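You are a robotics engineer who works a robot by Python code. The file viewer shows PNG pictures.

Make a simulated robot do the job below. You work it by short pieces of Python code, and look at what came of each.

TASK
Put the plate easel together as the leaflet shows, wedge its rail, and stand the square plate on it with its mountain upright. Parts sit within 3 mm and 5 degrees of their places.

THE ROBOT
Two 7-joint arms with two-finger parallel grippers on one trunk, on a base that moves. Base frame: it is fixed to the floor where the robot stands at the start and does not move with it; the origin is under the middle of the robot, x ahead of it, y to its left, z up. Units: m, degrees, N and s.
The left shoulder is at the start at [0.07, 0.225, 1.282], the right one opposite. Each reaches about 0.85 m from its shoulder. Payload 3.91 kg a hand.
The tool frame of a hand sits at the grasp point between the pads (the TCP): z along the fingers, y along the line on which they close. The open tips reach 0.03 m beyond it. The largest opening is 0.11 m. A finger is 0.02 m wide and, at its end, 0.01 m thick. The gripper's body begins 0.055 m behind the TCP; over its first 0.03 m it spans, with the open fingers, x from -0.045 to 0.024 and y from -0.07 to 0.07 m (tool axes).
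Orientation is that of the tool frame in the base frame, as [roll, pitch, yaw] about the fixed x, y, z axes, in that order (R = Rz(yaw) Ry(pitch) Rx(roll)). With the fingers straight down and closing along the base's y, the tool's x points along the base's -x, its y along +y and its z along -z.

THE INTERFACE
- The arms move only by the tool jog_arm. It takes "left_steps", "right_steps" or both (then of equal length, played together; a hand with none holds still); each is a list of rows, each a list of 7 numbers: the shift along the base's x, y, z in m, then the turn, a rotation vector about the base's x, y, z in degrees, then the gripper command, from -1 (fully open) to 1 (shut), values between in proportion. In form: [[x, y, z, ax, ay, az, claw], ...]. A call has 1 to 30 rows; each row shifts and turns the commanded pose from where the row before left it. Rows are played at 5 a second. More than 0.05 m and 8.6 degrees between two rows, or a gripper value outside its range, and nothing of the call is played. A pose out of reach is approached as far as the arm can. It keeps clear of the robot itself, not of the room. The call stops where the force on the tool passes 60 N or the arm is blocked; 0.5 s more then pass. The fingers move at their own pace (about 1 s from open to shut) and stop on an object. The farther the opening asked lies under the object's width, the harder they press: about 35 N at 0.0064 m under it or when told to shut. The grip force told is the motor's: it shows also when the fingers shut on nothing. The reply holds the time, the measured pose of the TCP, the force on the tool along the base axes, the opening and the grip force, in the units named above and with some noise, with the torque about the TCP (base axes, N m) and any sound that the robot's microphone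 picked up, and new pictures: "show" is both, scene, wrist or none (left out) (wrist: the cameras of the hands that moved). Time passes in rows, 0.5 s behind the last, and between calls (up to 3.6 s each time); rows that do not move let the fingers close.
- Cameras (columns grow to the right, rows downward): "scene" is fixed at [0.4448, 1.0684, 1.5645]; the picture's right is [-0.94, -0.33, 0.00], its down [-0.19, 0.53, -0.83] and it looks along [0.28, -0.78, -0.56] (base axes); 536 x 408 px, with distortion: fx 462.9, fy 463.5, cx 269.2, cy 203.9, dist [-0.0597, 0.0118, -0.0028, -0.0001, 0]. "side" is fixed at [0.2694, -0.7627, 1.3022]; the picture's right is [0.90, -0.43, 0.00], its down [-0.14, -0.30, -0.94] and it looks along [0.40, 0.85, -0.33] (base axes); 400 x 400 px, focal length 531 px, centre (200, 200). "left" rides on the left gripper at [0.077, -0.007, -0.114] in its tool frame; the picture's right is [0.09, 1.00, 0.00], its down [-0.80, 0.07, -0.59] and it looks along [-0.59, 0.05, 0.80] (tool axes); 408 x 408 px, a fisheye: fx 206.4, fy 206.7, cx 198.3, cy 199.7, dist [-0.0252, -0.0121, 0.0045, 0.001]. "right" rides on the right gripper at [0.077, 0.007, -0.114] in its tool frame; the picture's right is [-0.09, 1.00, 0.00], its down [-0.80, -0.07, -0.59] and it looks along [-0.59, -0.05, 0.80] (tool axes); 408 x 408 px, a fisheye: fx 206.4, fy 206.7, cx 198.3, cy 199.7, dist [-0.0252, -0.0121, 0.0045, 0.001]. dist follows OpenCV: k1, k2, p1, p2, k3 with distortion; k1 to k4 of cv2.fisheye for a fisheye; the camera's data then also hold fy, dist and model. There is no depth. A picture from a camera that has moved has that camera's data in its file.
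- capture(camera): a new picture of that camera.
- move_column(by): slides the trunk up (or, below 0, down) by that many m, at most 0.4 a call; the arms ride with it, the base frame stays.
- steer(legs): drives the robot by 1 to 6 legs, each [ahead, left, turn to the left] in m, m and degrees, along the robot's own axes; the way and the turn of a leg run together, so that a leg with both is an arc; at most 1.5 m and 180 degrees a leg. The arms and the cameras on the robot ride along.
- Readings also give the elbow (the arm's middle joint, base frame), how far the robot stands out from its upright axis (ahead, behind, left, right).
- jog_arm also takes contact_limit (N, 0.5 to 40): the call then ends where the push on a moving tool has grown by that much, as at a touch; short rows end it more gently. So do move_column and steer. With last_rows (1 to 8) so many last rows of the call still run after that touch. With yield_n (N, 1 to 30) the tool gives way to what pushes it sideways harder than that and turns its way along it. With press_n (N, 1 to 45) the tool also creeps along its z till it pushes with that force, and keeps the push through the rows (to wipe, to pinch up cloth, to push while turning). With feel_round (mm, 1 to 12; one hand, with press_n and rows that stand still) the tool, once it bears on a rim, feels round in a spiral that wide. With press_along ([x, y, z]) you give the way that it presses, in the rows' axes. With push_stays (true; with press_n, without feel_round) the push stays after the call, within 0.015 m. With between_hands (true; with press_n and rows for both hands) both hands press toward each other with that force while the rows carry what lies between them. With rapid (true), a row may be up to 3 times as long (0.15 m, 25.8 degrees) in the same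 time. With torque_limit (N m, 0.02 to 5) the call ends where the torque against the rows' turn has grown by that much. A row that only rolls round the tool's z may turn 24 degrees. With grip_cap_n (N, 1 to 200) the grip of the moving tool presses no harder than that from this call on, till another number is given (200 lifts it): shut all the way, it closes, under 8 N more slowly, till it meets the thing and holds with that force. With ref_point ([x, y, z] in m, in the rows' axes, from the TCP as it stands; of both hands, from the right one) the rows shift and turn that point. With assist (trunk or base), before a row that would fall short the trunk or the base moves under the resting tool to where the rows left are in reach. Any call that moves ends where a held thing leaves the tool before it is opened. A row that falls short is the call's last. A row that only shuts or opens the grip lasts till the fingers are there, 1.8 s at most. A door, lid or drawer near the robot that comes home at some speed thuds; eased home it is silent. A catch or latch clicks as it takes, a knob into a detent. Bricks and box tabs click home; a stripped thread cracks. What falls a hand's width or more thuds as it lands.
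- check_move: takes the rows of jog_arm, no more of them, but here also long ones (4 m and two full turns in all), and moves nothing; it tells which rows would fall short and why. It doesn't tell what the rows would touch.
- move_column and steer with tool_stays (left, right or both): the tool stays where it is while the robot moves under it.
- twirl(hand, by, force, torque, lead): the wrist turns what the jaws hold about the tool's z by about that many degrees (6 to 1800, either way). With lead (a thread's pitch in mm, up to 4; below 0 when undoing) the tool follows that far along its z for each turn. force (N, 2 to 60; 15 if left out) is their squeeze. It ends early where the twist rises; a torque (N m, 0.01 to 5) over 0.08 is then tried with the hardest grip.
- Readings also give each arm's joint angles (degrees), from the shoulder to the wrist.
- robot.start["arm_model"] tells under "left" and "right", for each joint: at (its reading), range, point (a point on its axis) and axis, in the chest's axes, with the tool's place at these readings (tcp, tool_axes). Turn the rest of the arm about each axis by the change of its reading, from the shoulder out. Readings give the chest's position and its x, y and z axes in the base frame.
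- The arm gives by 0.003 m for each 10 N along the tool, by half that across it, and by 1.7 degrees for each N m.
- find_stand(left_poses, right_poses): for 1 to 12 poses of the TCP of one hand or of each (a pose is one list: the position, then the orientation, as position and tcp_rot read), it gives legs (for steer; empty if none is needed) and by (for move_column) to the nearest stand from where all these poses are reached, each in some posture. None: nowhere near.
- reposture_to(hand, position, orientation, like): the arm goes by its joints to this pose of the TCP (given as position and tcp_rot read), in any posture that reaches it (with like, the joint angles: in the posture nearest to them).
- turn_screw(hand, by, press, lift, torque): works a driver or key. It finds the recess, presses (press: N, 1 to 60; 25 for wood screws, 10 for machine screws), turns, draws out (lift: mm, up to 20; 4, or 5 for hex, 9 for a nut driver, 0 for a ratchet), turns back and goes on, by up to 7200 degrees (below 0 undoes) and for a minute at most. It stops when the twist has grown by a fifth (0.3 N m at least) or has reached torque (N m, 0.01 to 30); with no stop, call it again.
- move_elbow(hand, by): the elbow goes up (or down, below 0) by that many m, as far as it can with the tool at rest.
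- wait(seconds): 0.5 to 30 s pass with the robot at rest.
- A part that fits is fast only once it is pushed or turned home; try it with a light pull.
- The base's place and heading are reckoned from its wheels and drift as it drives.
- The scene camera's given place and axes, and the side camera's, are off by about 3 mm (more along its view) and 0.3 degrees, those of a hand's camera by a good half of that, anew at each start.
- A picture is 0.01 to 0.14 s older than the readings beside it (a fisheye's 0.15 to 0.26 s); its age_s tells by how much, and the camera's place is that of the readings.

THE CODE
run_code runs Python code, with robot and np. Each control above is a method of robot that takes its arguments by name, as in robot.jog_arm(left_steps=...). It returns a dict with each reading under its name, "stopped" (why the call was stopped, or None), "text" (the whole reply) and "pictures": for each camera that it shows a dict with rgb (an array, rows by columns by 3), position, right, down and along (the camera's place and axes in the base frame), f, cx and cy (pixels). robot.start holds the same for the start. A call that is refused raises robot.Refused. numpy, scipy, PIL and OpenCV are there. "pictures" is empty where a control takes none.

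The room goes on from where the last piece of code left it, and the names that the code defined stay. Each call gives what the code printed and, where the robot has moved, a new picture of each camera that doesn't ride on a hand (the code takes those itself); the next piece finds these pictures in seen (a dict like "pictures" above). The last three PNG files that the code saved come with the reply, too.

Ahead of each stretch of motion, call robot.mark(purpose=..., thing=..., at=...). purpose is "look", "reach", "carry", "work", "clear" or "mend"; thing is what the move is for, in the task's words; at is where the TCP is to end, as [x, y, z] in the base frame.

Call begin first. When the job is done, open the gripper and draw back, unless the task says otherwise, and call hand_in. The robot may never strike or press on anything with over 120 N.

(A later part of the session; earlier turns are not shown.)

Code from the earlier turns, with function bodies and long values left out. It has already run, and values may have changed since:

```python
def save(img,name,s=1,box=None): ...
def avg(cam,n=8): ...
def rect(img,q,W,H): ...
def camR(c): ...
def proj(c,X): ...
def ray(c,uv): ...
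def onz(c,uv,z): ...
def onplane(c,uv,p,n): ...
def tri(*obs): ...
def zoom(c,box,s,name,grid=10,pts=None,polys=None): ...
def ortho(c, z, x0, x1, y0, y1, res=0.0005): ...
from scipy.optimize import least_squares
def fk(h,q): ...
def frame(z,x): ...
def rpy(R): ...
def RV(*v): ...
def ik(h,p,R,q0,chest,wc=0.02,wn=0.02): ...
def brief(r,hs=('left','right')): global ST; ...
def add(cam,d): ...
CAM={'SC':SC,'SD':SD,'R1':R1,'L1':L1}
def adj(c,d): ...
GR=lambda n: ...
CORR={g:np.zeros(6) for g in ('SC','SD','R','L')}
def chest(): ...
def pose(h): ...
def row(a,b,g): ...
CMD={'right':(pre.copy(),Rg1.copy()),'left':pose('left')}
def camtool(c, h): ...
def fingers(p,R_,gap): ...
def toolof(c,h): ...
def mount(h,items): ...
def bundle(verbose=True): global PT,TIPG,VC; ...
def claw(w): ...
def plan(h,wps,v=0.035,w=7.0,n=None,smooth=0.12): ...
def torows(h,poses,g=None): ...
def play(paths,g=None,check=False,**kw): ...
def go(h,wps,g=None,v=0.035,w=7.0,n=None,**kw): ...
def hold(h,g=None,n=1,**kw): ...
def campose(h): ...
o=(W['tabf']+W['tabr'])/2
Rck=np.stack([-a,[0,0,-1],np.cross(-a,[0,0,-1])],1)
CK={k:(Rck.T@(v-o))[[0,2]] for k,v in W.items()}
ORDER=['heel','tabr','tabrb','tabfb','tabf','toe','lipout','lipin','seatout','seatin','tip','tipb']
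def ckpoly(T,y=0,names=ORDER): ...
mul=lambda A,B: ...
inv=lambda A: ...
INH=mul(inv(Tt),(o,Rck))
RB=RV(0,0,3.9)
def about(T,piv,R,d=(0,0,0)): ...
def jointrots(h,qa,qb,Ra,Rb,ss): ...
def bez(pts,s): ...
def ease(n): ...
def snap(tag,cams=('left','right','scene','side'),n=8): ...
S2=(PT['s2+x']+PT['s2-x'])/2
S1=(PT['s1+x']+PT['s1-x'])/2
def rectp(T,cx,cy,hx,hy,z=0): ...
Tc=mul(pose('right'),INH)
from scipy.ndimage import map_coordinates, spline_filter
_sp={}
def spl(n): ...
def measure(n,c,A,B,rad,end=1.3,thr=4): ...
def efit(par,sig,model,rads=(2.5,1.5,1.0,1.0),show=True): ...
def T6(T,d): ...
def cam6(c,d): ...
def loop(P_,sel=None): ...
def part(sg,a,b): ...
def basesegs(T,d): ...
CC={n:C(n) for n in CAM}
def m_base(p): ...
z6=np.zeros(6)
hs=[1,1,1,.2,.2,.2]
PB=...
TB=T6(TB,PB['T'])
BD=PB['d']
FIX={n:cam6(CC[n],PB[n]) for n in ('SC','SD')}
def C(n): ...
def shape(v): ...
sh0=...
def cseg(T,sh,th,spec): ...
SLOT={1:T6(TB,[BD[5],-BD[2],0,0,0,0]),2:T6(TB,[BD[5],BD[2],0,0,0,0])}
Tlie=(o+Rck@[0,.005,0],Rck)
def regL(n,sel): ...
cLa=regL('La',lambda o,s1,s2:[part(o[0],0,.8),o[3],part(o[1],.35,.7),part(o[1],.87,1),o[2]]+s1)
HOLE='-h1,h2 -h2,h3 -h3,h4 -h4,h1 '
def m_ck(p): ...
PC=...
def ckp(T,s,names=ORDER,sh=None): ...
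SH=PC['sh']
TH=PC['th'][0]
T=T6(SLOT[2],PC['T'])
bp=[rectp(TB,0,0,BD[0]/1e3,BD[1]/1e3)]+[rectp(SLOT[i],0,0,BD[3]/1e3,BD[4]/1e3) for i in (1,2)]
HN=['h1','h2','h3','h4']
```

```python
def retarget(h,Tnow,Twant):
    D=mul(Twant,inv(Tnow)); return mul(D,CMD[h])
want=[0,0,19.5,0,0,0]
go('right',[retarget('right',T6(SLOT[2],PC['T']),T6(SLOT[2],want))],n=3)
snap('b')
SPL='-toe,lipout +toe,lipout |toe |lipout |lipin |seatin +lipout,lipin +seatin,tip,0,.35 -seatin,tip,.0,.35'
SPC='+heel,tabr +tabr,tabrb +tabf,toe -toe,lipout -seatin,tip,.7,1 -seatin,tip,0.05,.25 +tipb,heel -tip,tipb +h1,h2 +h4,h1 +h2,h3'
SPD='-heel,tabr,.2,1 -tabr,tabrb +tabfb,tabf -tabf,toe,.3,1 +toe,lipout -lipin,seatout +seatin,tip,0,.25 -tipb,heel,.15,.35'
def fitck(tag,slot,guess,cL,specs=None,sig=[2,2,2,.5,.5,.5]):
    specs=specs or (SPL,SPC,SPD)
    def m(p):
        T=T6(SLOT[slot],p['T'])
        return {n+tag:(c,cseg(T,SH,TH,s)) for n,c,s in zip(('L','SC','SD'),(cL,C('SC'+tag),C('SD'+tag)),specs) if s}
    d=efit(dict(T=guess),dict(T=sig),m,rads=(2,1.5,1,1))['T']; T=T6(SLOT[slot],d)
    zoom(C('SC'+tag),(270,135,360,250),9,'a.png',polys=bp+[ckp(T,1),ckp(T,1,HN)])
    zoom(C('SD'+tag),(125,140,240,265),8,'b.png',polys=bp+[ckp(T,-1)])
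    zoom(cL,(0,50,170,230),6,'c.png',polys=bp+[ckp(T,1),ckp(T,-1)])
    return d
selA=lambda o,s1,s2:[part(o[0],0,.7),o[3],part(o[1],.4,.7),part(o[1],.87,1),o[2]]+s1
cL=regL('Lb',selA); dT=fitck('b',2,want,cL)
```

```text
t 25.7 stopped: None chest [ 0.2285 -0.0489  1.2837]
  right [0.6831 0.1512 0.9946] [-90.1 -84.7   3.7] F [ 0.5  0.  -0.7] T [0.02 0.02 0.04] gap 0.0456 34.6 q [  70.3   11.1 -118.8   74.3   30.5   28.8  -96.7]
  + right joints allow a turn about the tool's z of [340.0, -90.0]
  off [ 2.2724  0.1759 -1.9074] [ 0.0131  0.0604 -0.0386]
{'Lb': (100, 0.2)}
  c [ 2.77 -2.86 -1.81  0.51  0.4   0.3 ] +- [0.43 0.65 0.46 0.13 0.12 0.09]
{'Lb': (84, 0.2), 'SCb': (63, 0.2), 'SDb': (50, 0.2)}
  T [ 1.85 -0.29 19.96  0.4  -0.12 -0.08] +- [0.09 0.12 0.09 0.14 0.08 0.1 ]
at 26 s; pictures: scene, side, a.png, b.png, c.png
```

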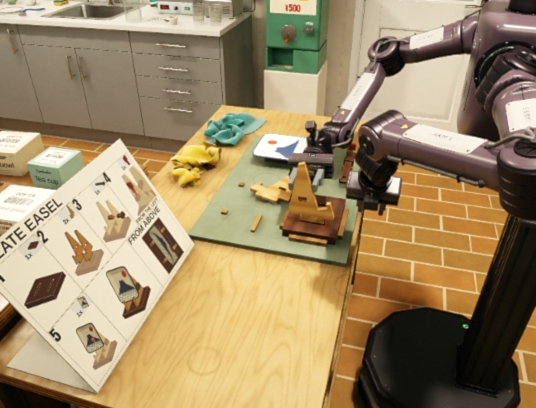

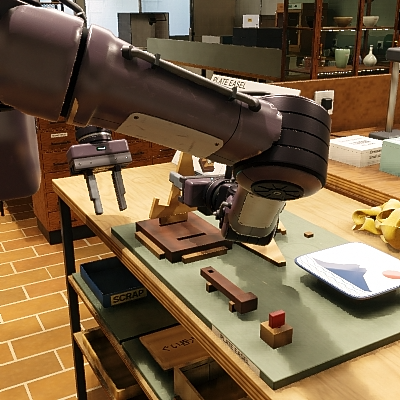

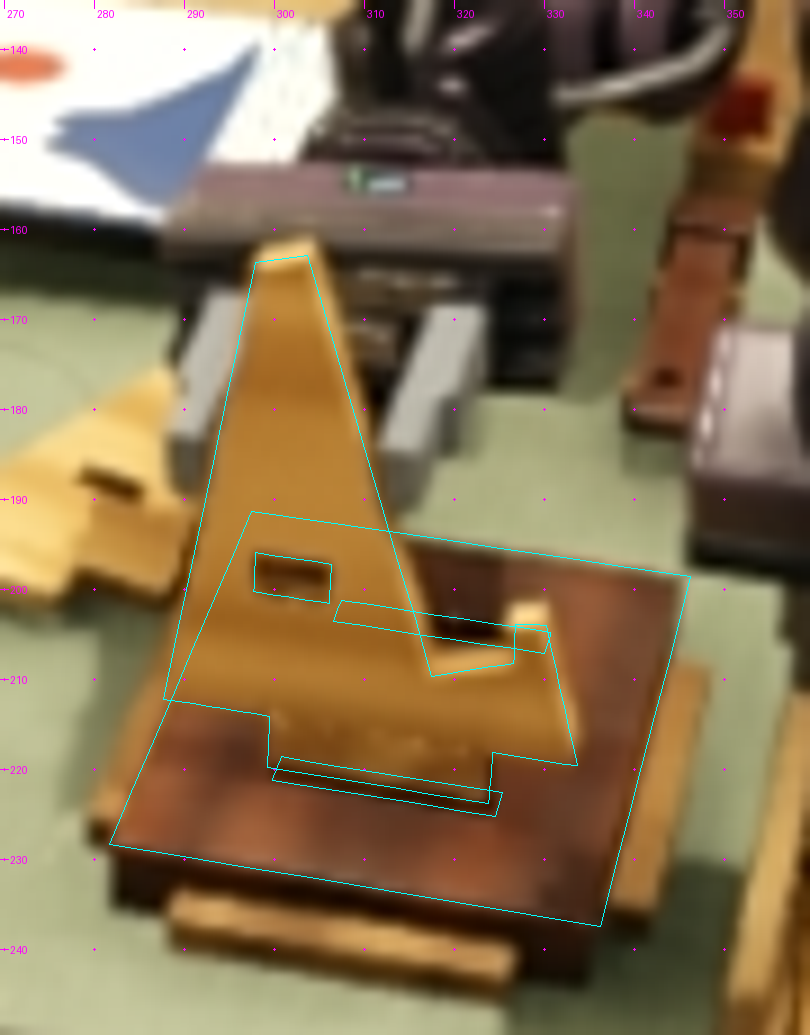

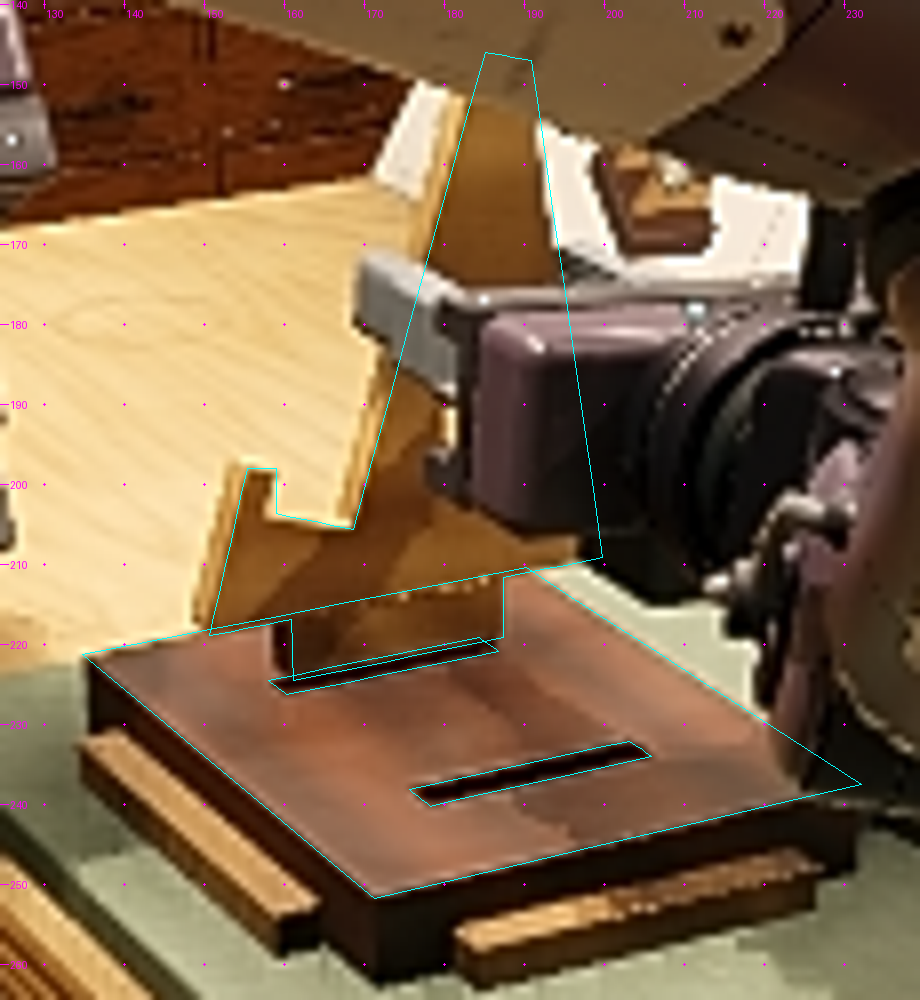

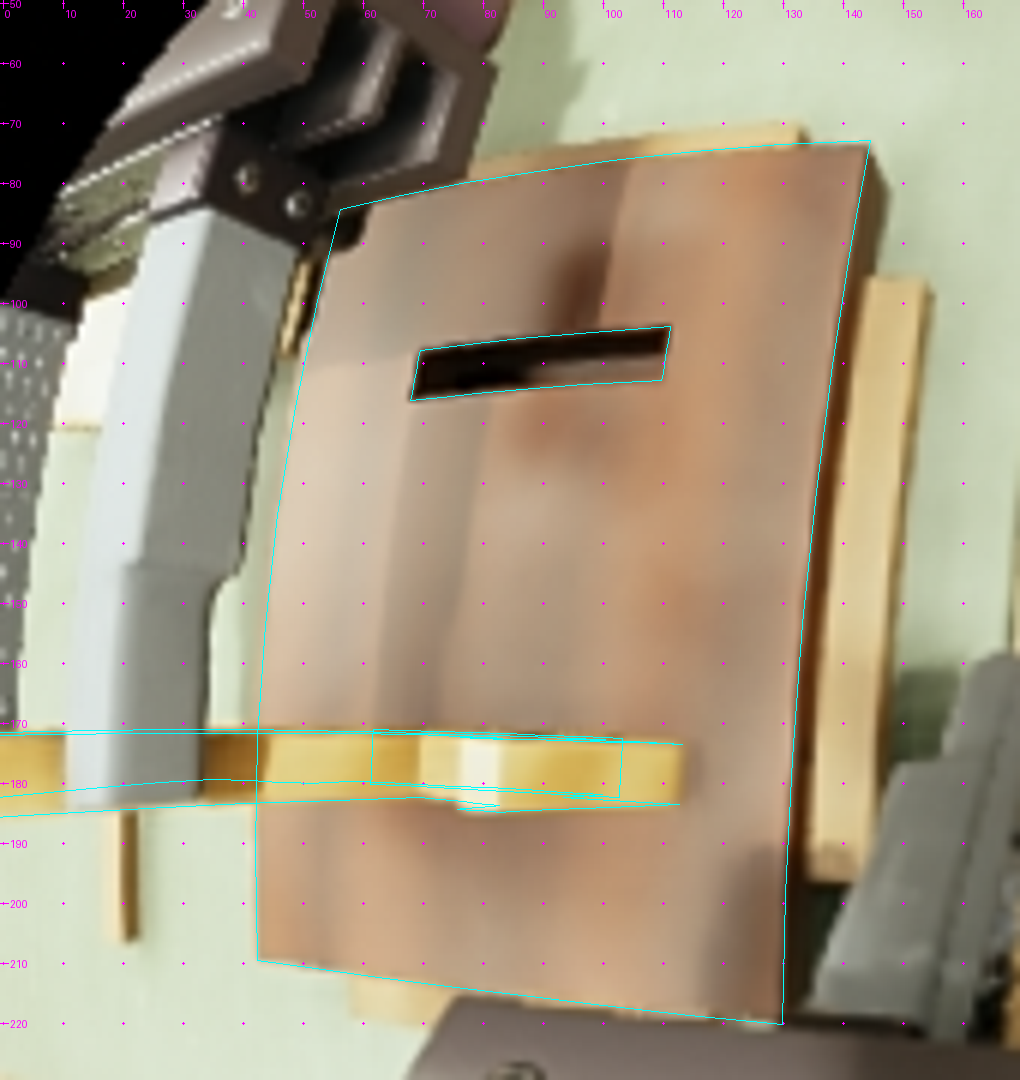

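```python
p,R_=pose('right'); wr=p-0.19*R_[:,2]; o_,d_=ray(C('SDb'),(258,247)); print('wrist',wr,proj(C('SDb'),wr),'radius',np.linalg.norm(np.cross(wr-o_,d_)))
def nudge(h,d,n=2,**kw): return go(h,[(CMD[h][0]+TB[1]@np.array(d)/1000,CMD[h][1])],n=n,**kw)
nudge('right',[-1.85,0.2,-2])
snap('c'); cL=regL('Lc',selA); dT=fitck('c',2,[0.3,0,18,0.2,0,0],cL)
```

```text
wrist [ 0.695  -0.0384  0.9946] [244.333 209.211] radius 0.06710243632866379
t 26.5 stopped: None chest [ 0.2285 -0.0489  1.2837]
  right [0.6791 0.151  0.9925] [-90.  -84.7   3.4] F [ 0.4 -0.2 -0.6] T [-0.02 -0.09 -0.03] gap 0.0456 35.2 q [  70.    11.2 -119.    74.4   30.7   28.7  -97. ]
  + right joints allow a turn about the tool's z of [340.0, -90.0]
  off [ 0.1374 -0.0987 -2.0128] [ 0.0225  0.0609 -0.239 ]
{'Lc': (101, 0.2)}
  c [ 2.41 -2.88 -2.29  0.55  0.25  0.25] +- [0.43 0.67 0.46 0.14 0.12 0.08]
{'Lc': (83, 0.2), 'SCc': (63, 0.19), 'SDc': (50, 0.31)}
  T [-0.04 -0.89 17.43  0.1  -0.14  0.11] +- [0.1  0.12 0.1  0.14 0.08 0.11]
at 27 s; pictures: scene, side, a.png, b.png, c.png
```

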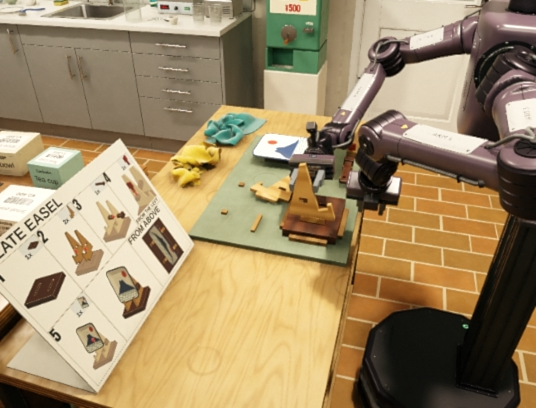

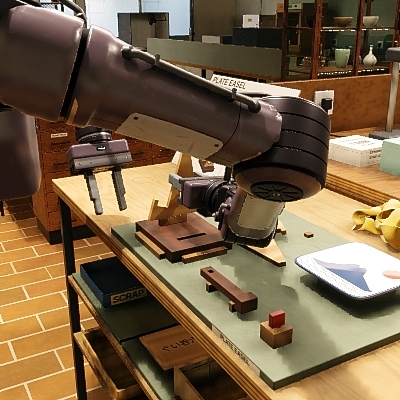

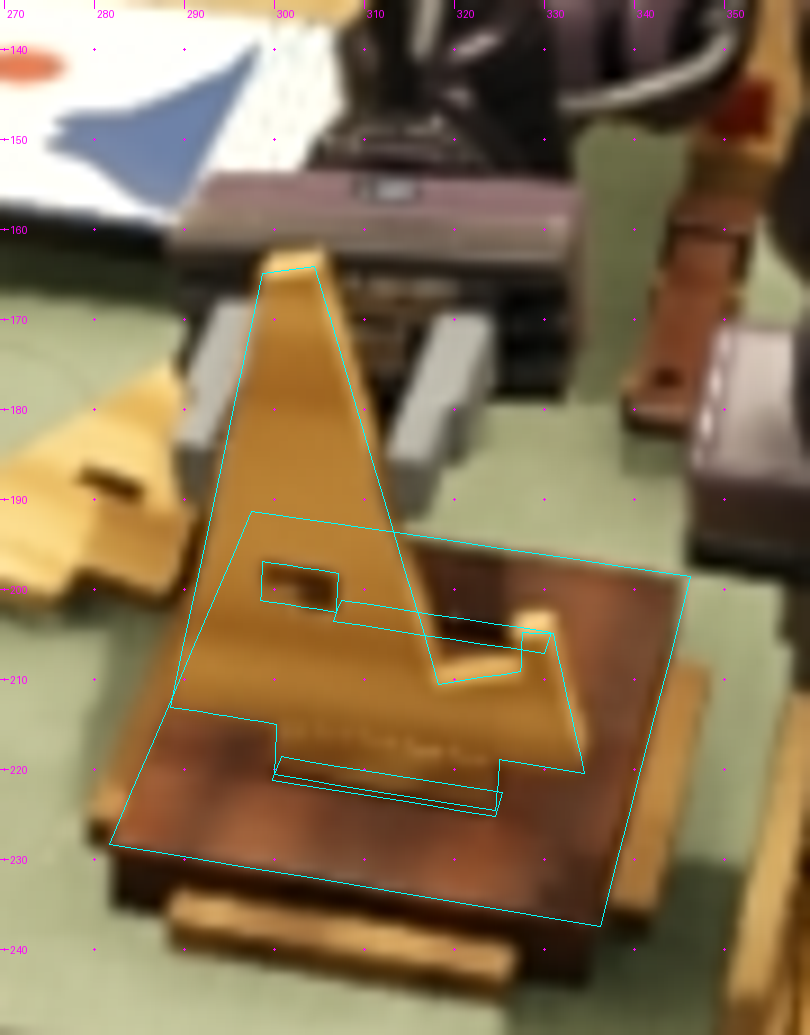

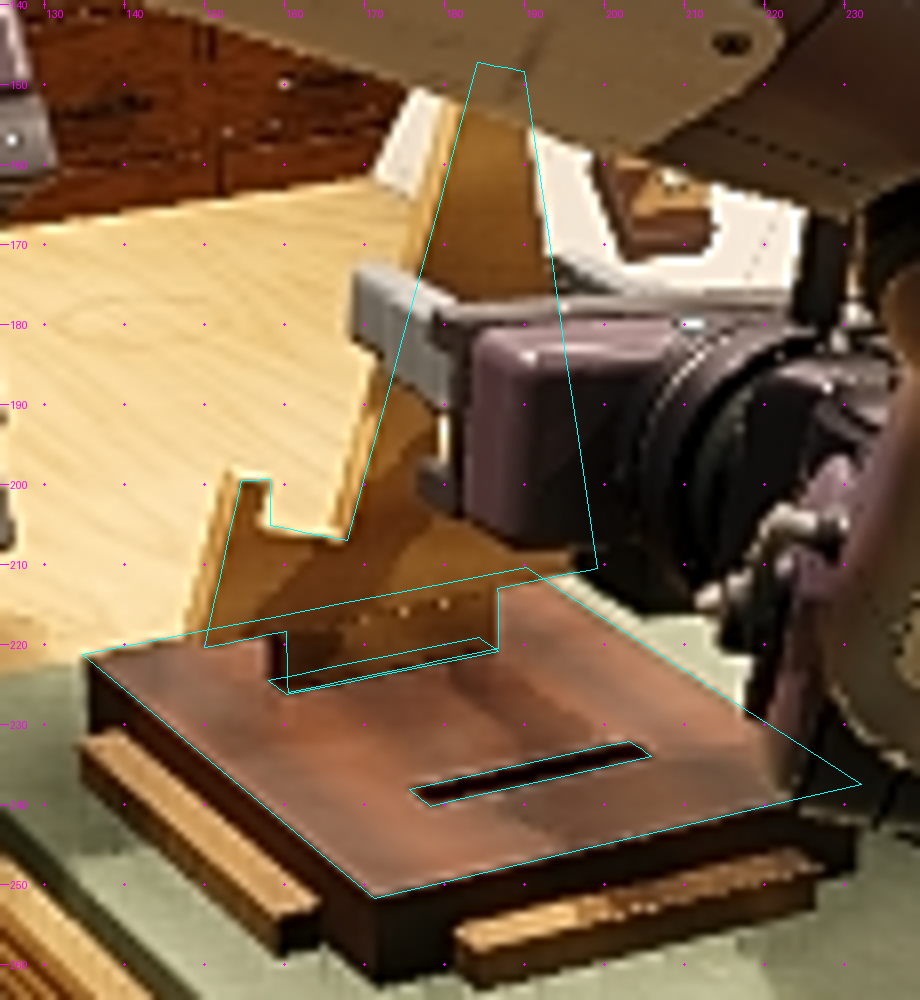

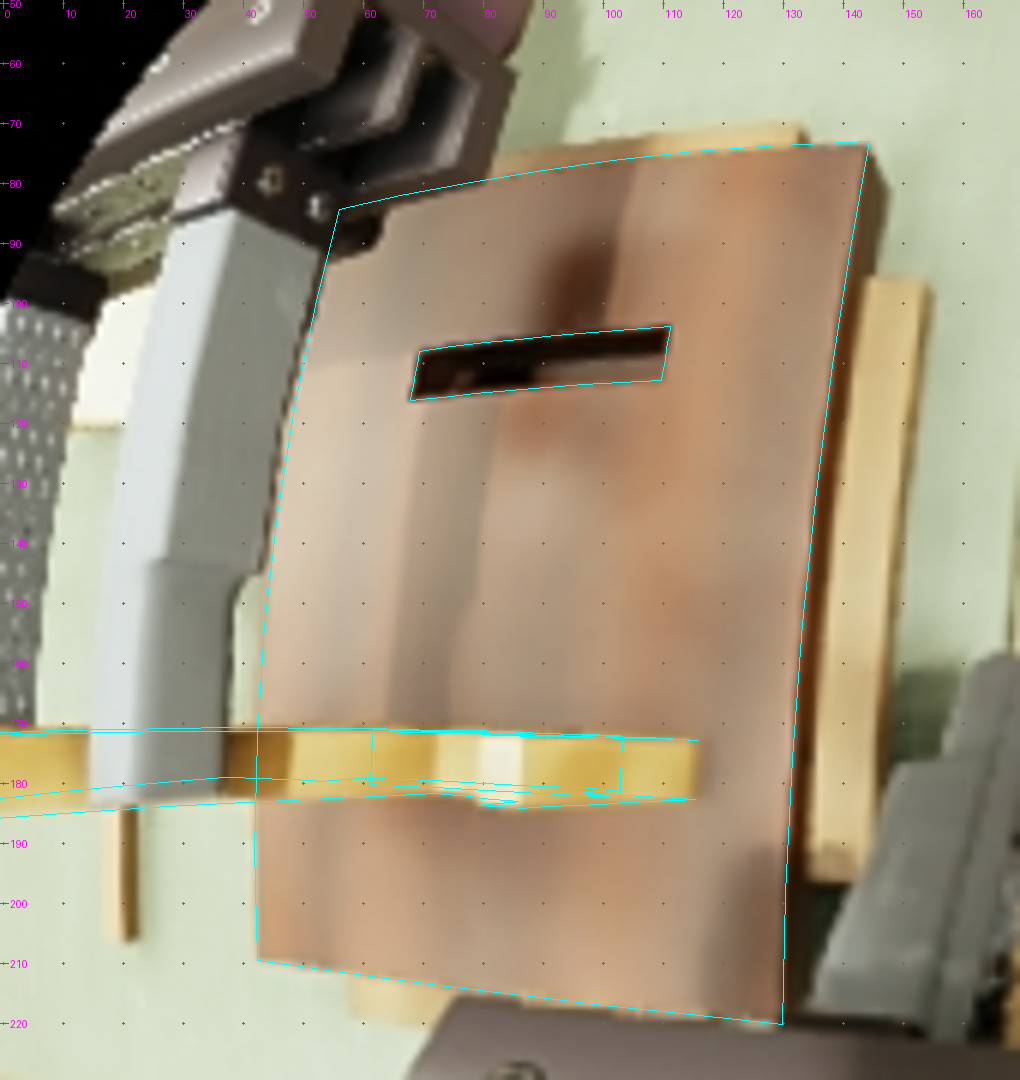

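```python
def rel(h,ds): return [(CMD[h][0]+TB[1]@np.array(d,float)/1000,CMD[h][1]) for d in ds]
c0=CMD['right']
path=rel('right',[[0,.9,0],[0,.9,-.3]]+[[0,.9,-z] for z in (1,2,3,4.5,6.5,9,11.5,14,16,17.5,19,20)])
r=play({'right':path},contact_limit=4)
snap('d'); cL=regL('Ld',selA); dT=fitck('d',2,[0,0,17.4+(pose('right')[0][2]-.9925)*1000,0,0,0],cL)
```

```text
t 28.2 stopped: stopped in row 6 (right hand): the force on the tool changed by as much as was asked; the commanded pose now lies on the row's line, as far along as the tool got chest [ 0.2286 -0.0489  1.2837]
  right [0.6804 0.1522 0.9926] [-89.6 -84.8   3.2] F [1.4 0.4 0.9] T [ 0.04 -0.07 -0.02] gap 0.0456 35.0 q [  69.9   11.  -118.9   74.1   30.7   28.7  -97.2]
  + right joints allow a turn about the tool's z of [340.0, -90.0]
  + stopped in row 6 (right hand) the force on the tool changed by as much as was asked; the commanded pose now lies on the row's line, as far along as the tool got
{'Ld': (102, 0.2)}
  c [ 2.19 -2.68 -1.87  0.47  0.29  0.21] +- [0.43 0.67 0.46 0.14 0.12 0.09]
{'Ld': (82, 0.19), 'SCd': (63, 0.2), 'SDd': (50, 0.2)}
  T [ 0.23  0.21 16.72  0.09 -0.21 -0.12] +- [0.09 0.12 0.09 0.15 0.08 0.11]
at 28 s; pictures: scene, side, a.png, b.png, c.png
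```

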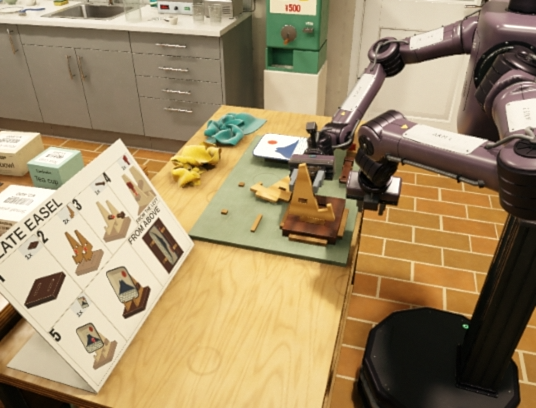

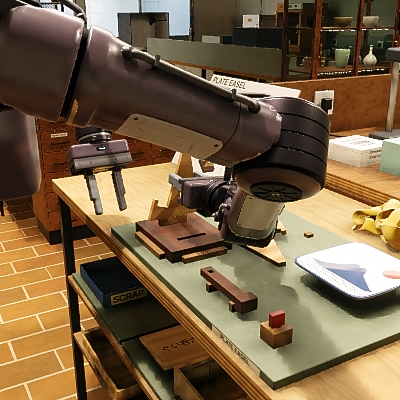

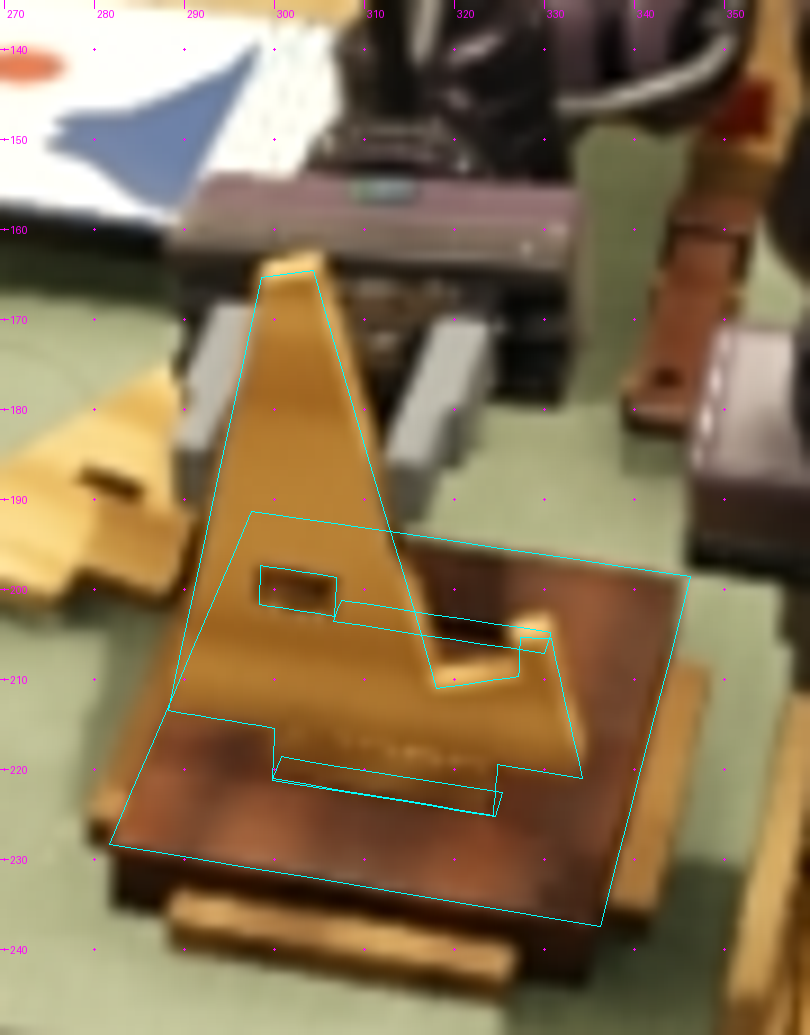

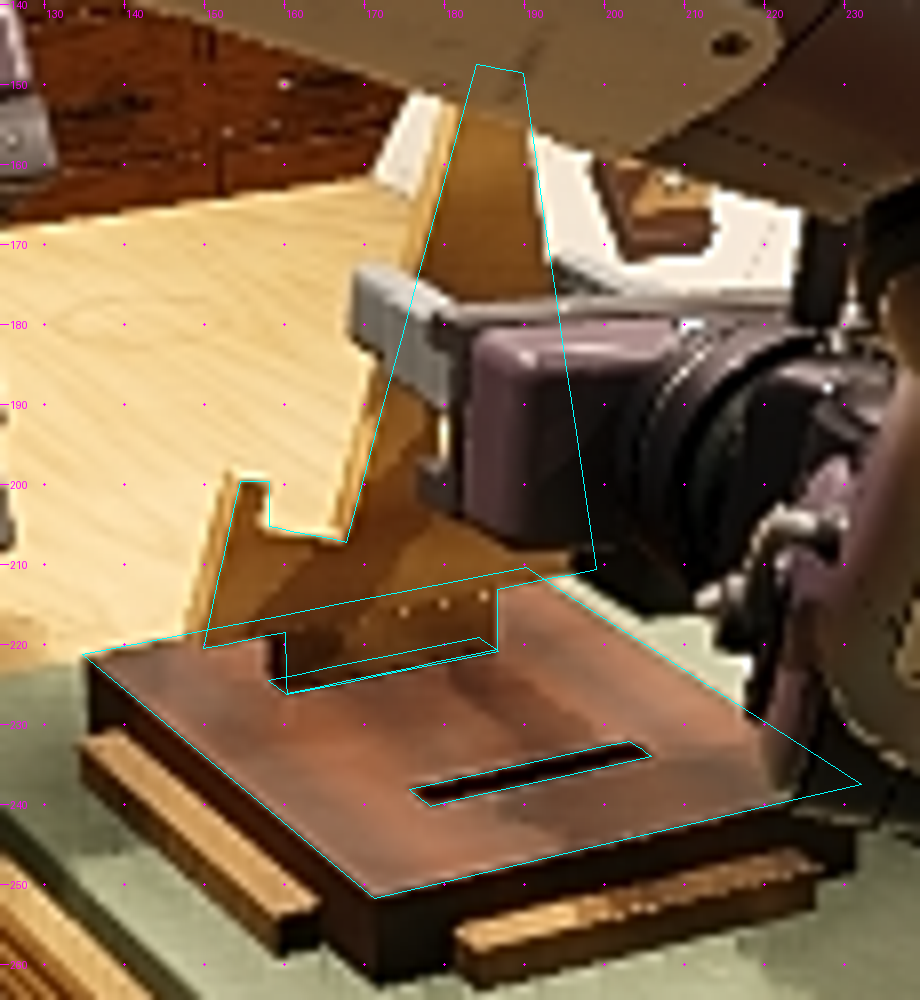

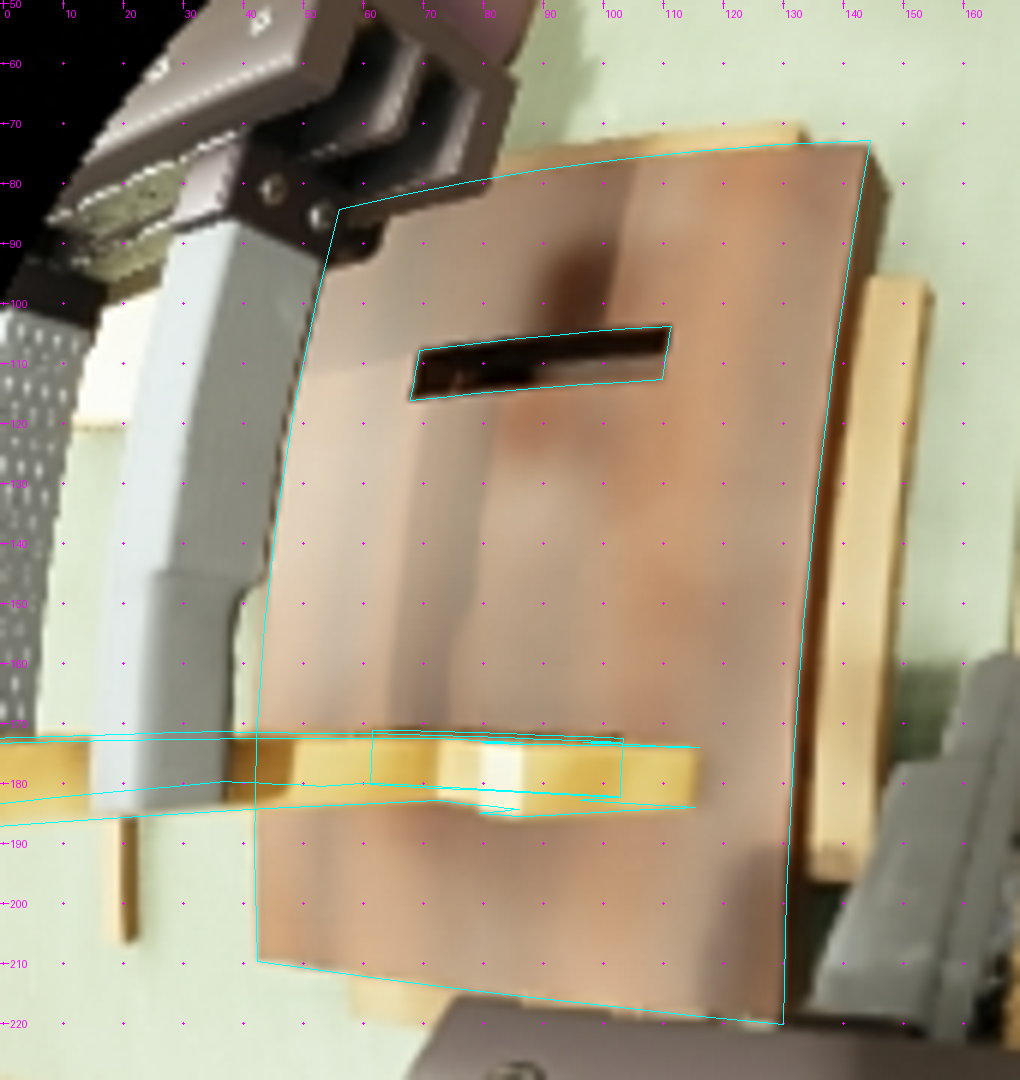

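```python
CMD['right']=(path[0][0]+[0,0,-.0015],c0[1])
r=hold('right',n=6,press_n=5,press_along=[0,0,-1]); print(r['text'][-500:])
snap('e'); cL=regL('Le',selA); dT=fitck('e',2,[0,0,17+(pose('right')[0][2]-.9925)*1000,0,0,0],cL)
```

```text
t 29.8 stopped: None chest [ 0.2286 -0.049   1.2837]
  right [0.6803 0.1515 0.9882] [-89.3 -84.8   2.9] F [ 1.9 -0.8 -0.5] T [-0.02 -0.13 -0.04] gap 0.0456 34.6 q [  69.3   10.8 -119.    73.6   30.9   29.1  -97.4]
  + left_mean force [0.18, -0.26, -0.13]
  + right_mean force [1.9, -0.13, 1.89]
  + right joints allow a turn about the tool's z of [340.0, -90.0]
  off [ 1.4016 -0.4964 -4.8162] [ 0.092  -0.0352 -0.0419]
: [-0.02, -0.13, -0.04]
right_finger_gap: 0.0456
right_finger_force: 34.6
right_joint angles: [69.3, 10.8, -119.0, 73.6, 30.9, 29.1, -97.4]
right_elbow: [0.5653, -0.3202, 1.1708]
right joints allow a turn about the tool's z of: [340.0, -90.0]
trunk travel left (down, up): [-0.778, 0.162]
robot x, y, heading: [0.2218, -0.0513, -0.3]
stands out: [0.518, 0.265, 0.598, 0.341]
chest position: [0.2286, -0.049, 1.2837]
chest axes: [[1.0, -0.0089, -0.0035], [0.0089, 1.0, -0.0017], [0.0035, 0.0017, 1.0]]
{'Le': (98, 0.19)}
  c [ 2.26 -2.25 -1.25  0.44  0.45  0.21] +- [0.44 0.68 0.47 0.14 0.12 0.09]
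{'Le': (83, 0.11), 'SCe': (61, 0.11), 'SDe': (50, 0.22)}
  T [-0.32  0.2  12.85 -0.04 -0.21 -0.1 ] +- [0.09 0.12 0.1  0.14 0.08 0.1 ]
at 30 s; pictures: scene, side, a.png, b.png, c.png
```

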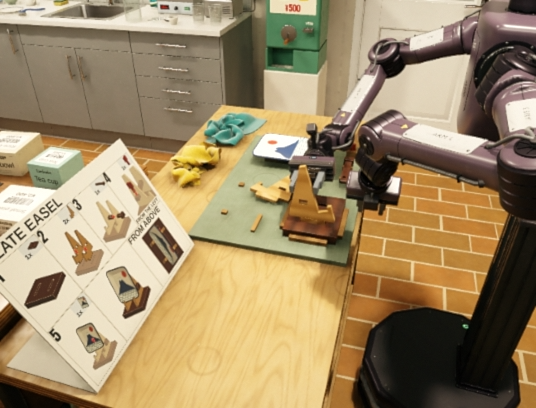

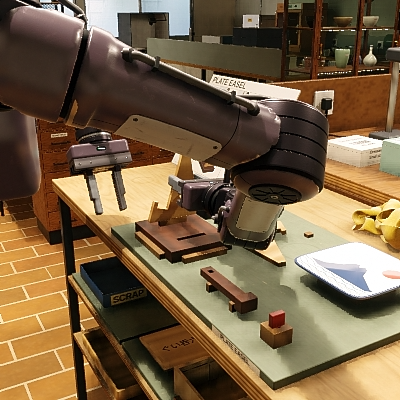

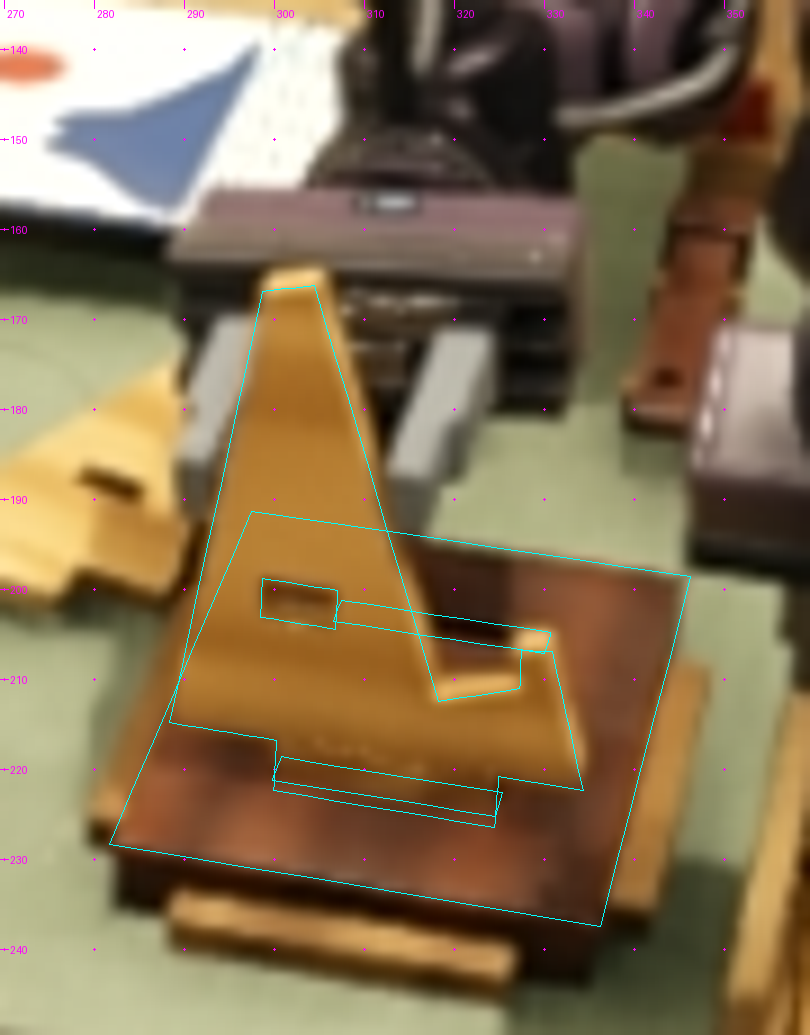

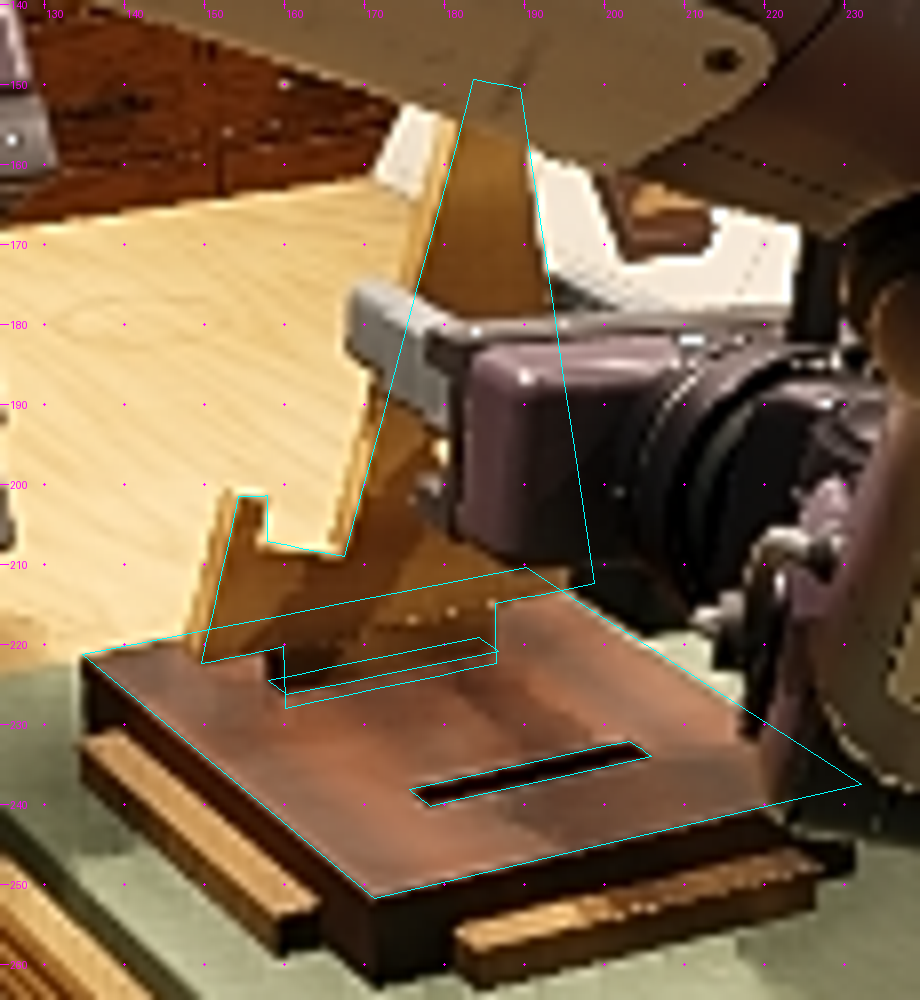

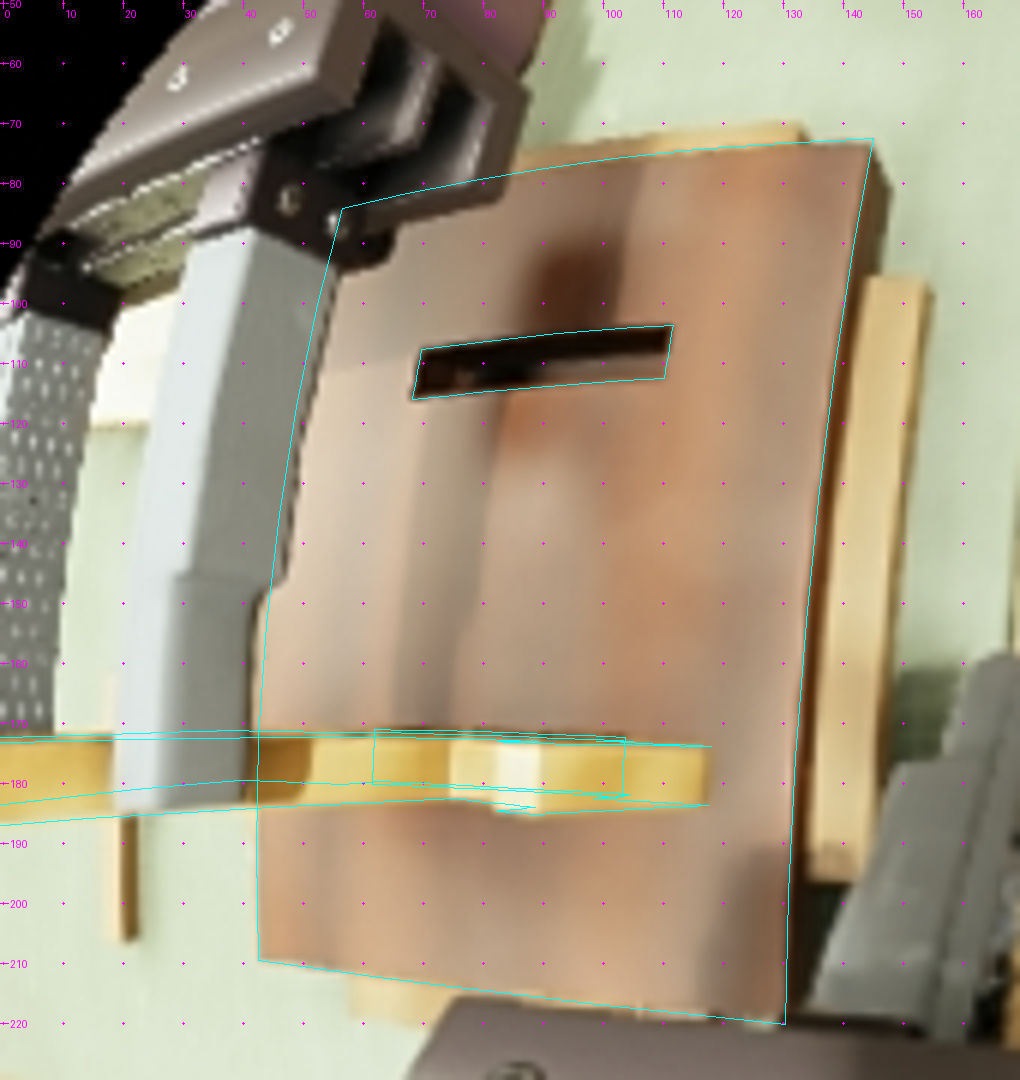

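```python
CMD['right']=(CMD['right'][0]+[0,0,-.004],CMD['right'][1])
robot.mark(purpose='work',thing='first easel side piece',at=[0.680,0.152,0.975])
path=rel('right',[[.5,0,-2],[.8,0,-5],[.8,0,-8],[.8,0,-10.5],[.8,0,-12],[.8,0,-13],[.8,0,-14],[.8,0,-15],[.8,0,-15.5]])
r=play({'right':path},contact_limit=10); print(r['text'][-250:])
snap('f'); cL=regL('Lf',lambda o,s1,s2:[part(o[0],0,.45),o[3],part(o[1],.87,1),o[2]]+s1)
SPC2='-toe,lipout -seatin,tip,.7,1 -seatin,tip,0.05,.25 +tipb,heel -tip,tipb +h1,h2 +h4,h1 +h2,h3 +heel,tabr +tabf,toe'
SPD2='-heel,tabr,.3,1 -tabf,toe,.3,1 +toe,lipout -lipin,seatout +seatin,tip,0,.25 -tipb,heel,.15,.35'
dT=fitck('f',2,[0,0,17+(pose('right')[0][2]-.9925)*1000,0,0,0],cL,(SPL,SPC2,SPD2))
```

```text
t 31.9 stopped: None chest [ 0.2291 -0.0491  1.2838]
  right [0.6803 0.1521 0.9754] [-85.4 -84.3  -1.1] F [ 3.5 -0.4  7.9] T [0.11 0.27 0.02] gap 0.0456 35.0 q [  67.2    9.8 -118.7   70.6   31.5   30.7  -97.4]
  + right joints allow a turn about the tool's z of [350.0, -90.0]
  off [ 0.6462 -0.0089  1.8856] [ 0.4542  0.4703 -0.16  ]
travel left (down, up): [-0.778, 0.162]
robot x, y, heading: [0.2218, -0.0513, -0.3]
stands out: [0.519, 0.265, 0.597, 0.337]
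chest position: [0.2291, -0.0491, 1.2838]
chest axes: [[1.0, -0.009, -0.0032], [0.009, 1.0, -0.0013], [0.0032, 0.0013, 1.0]]
{'Lf': (88, 0.2)}
  c [ 1.54 -1.91 -1.68  0.33  0.3   0.08] +- [0.5  0.72 0.49 0.15 0.14 0.09]
{'Lf': (81, 0.2), 'SCf': (57, 0.19), 'SDf': (41, 0.3)}
  T [ 0.09  0.12  0.97 -0.06  0.12 -0.09] +- [0.1  0.14 0.12 0.17 0.09 0.12]
at 32 s; pictures: scene, side, a.png, b.png, c.png
```

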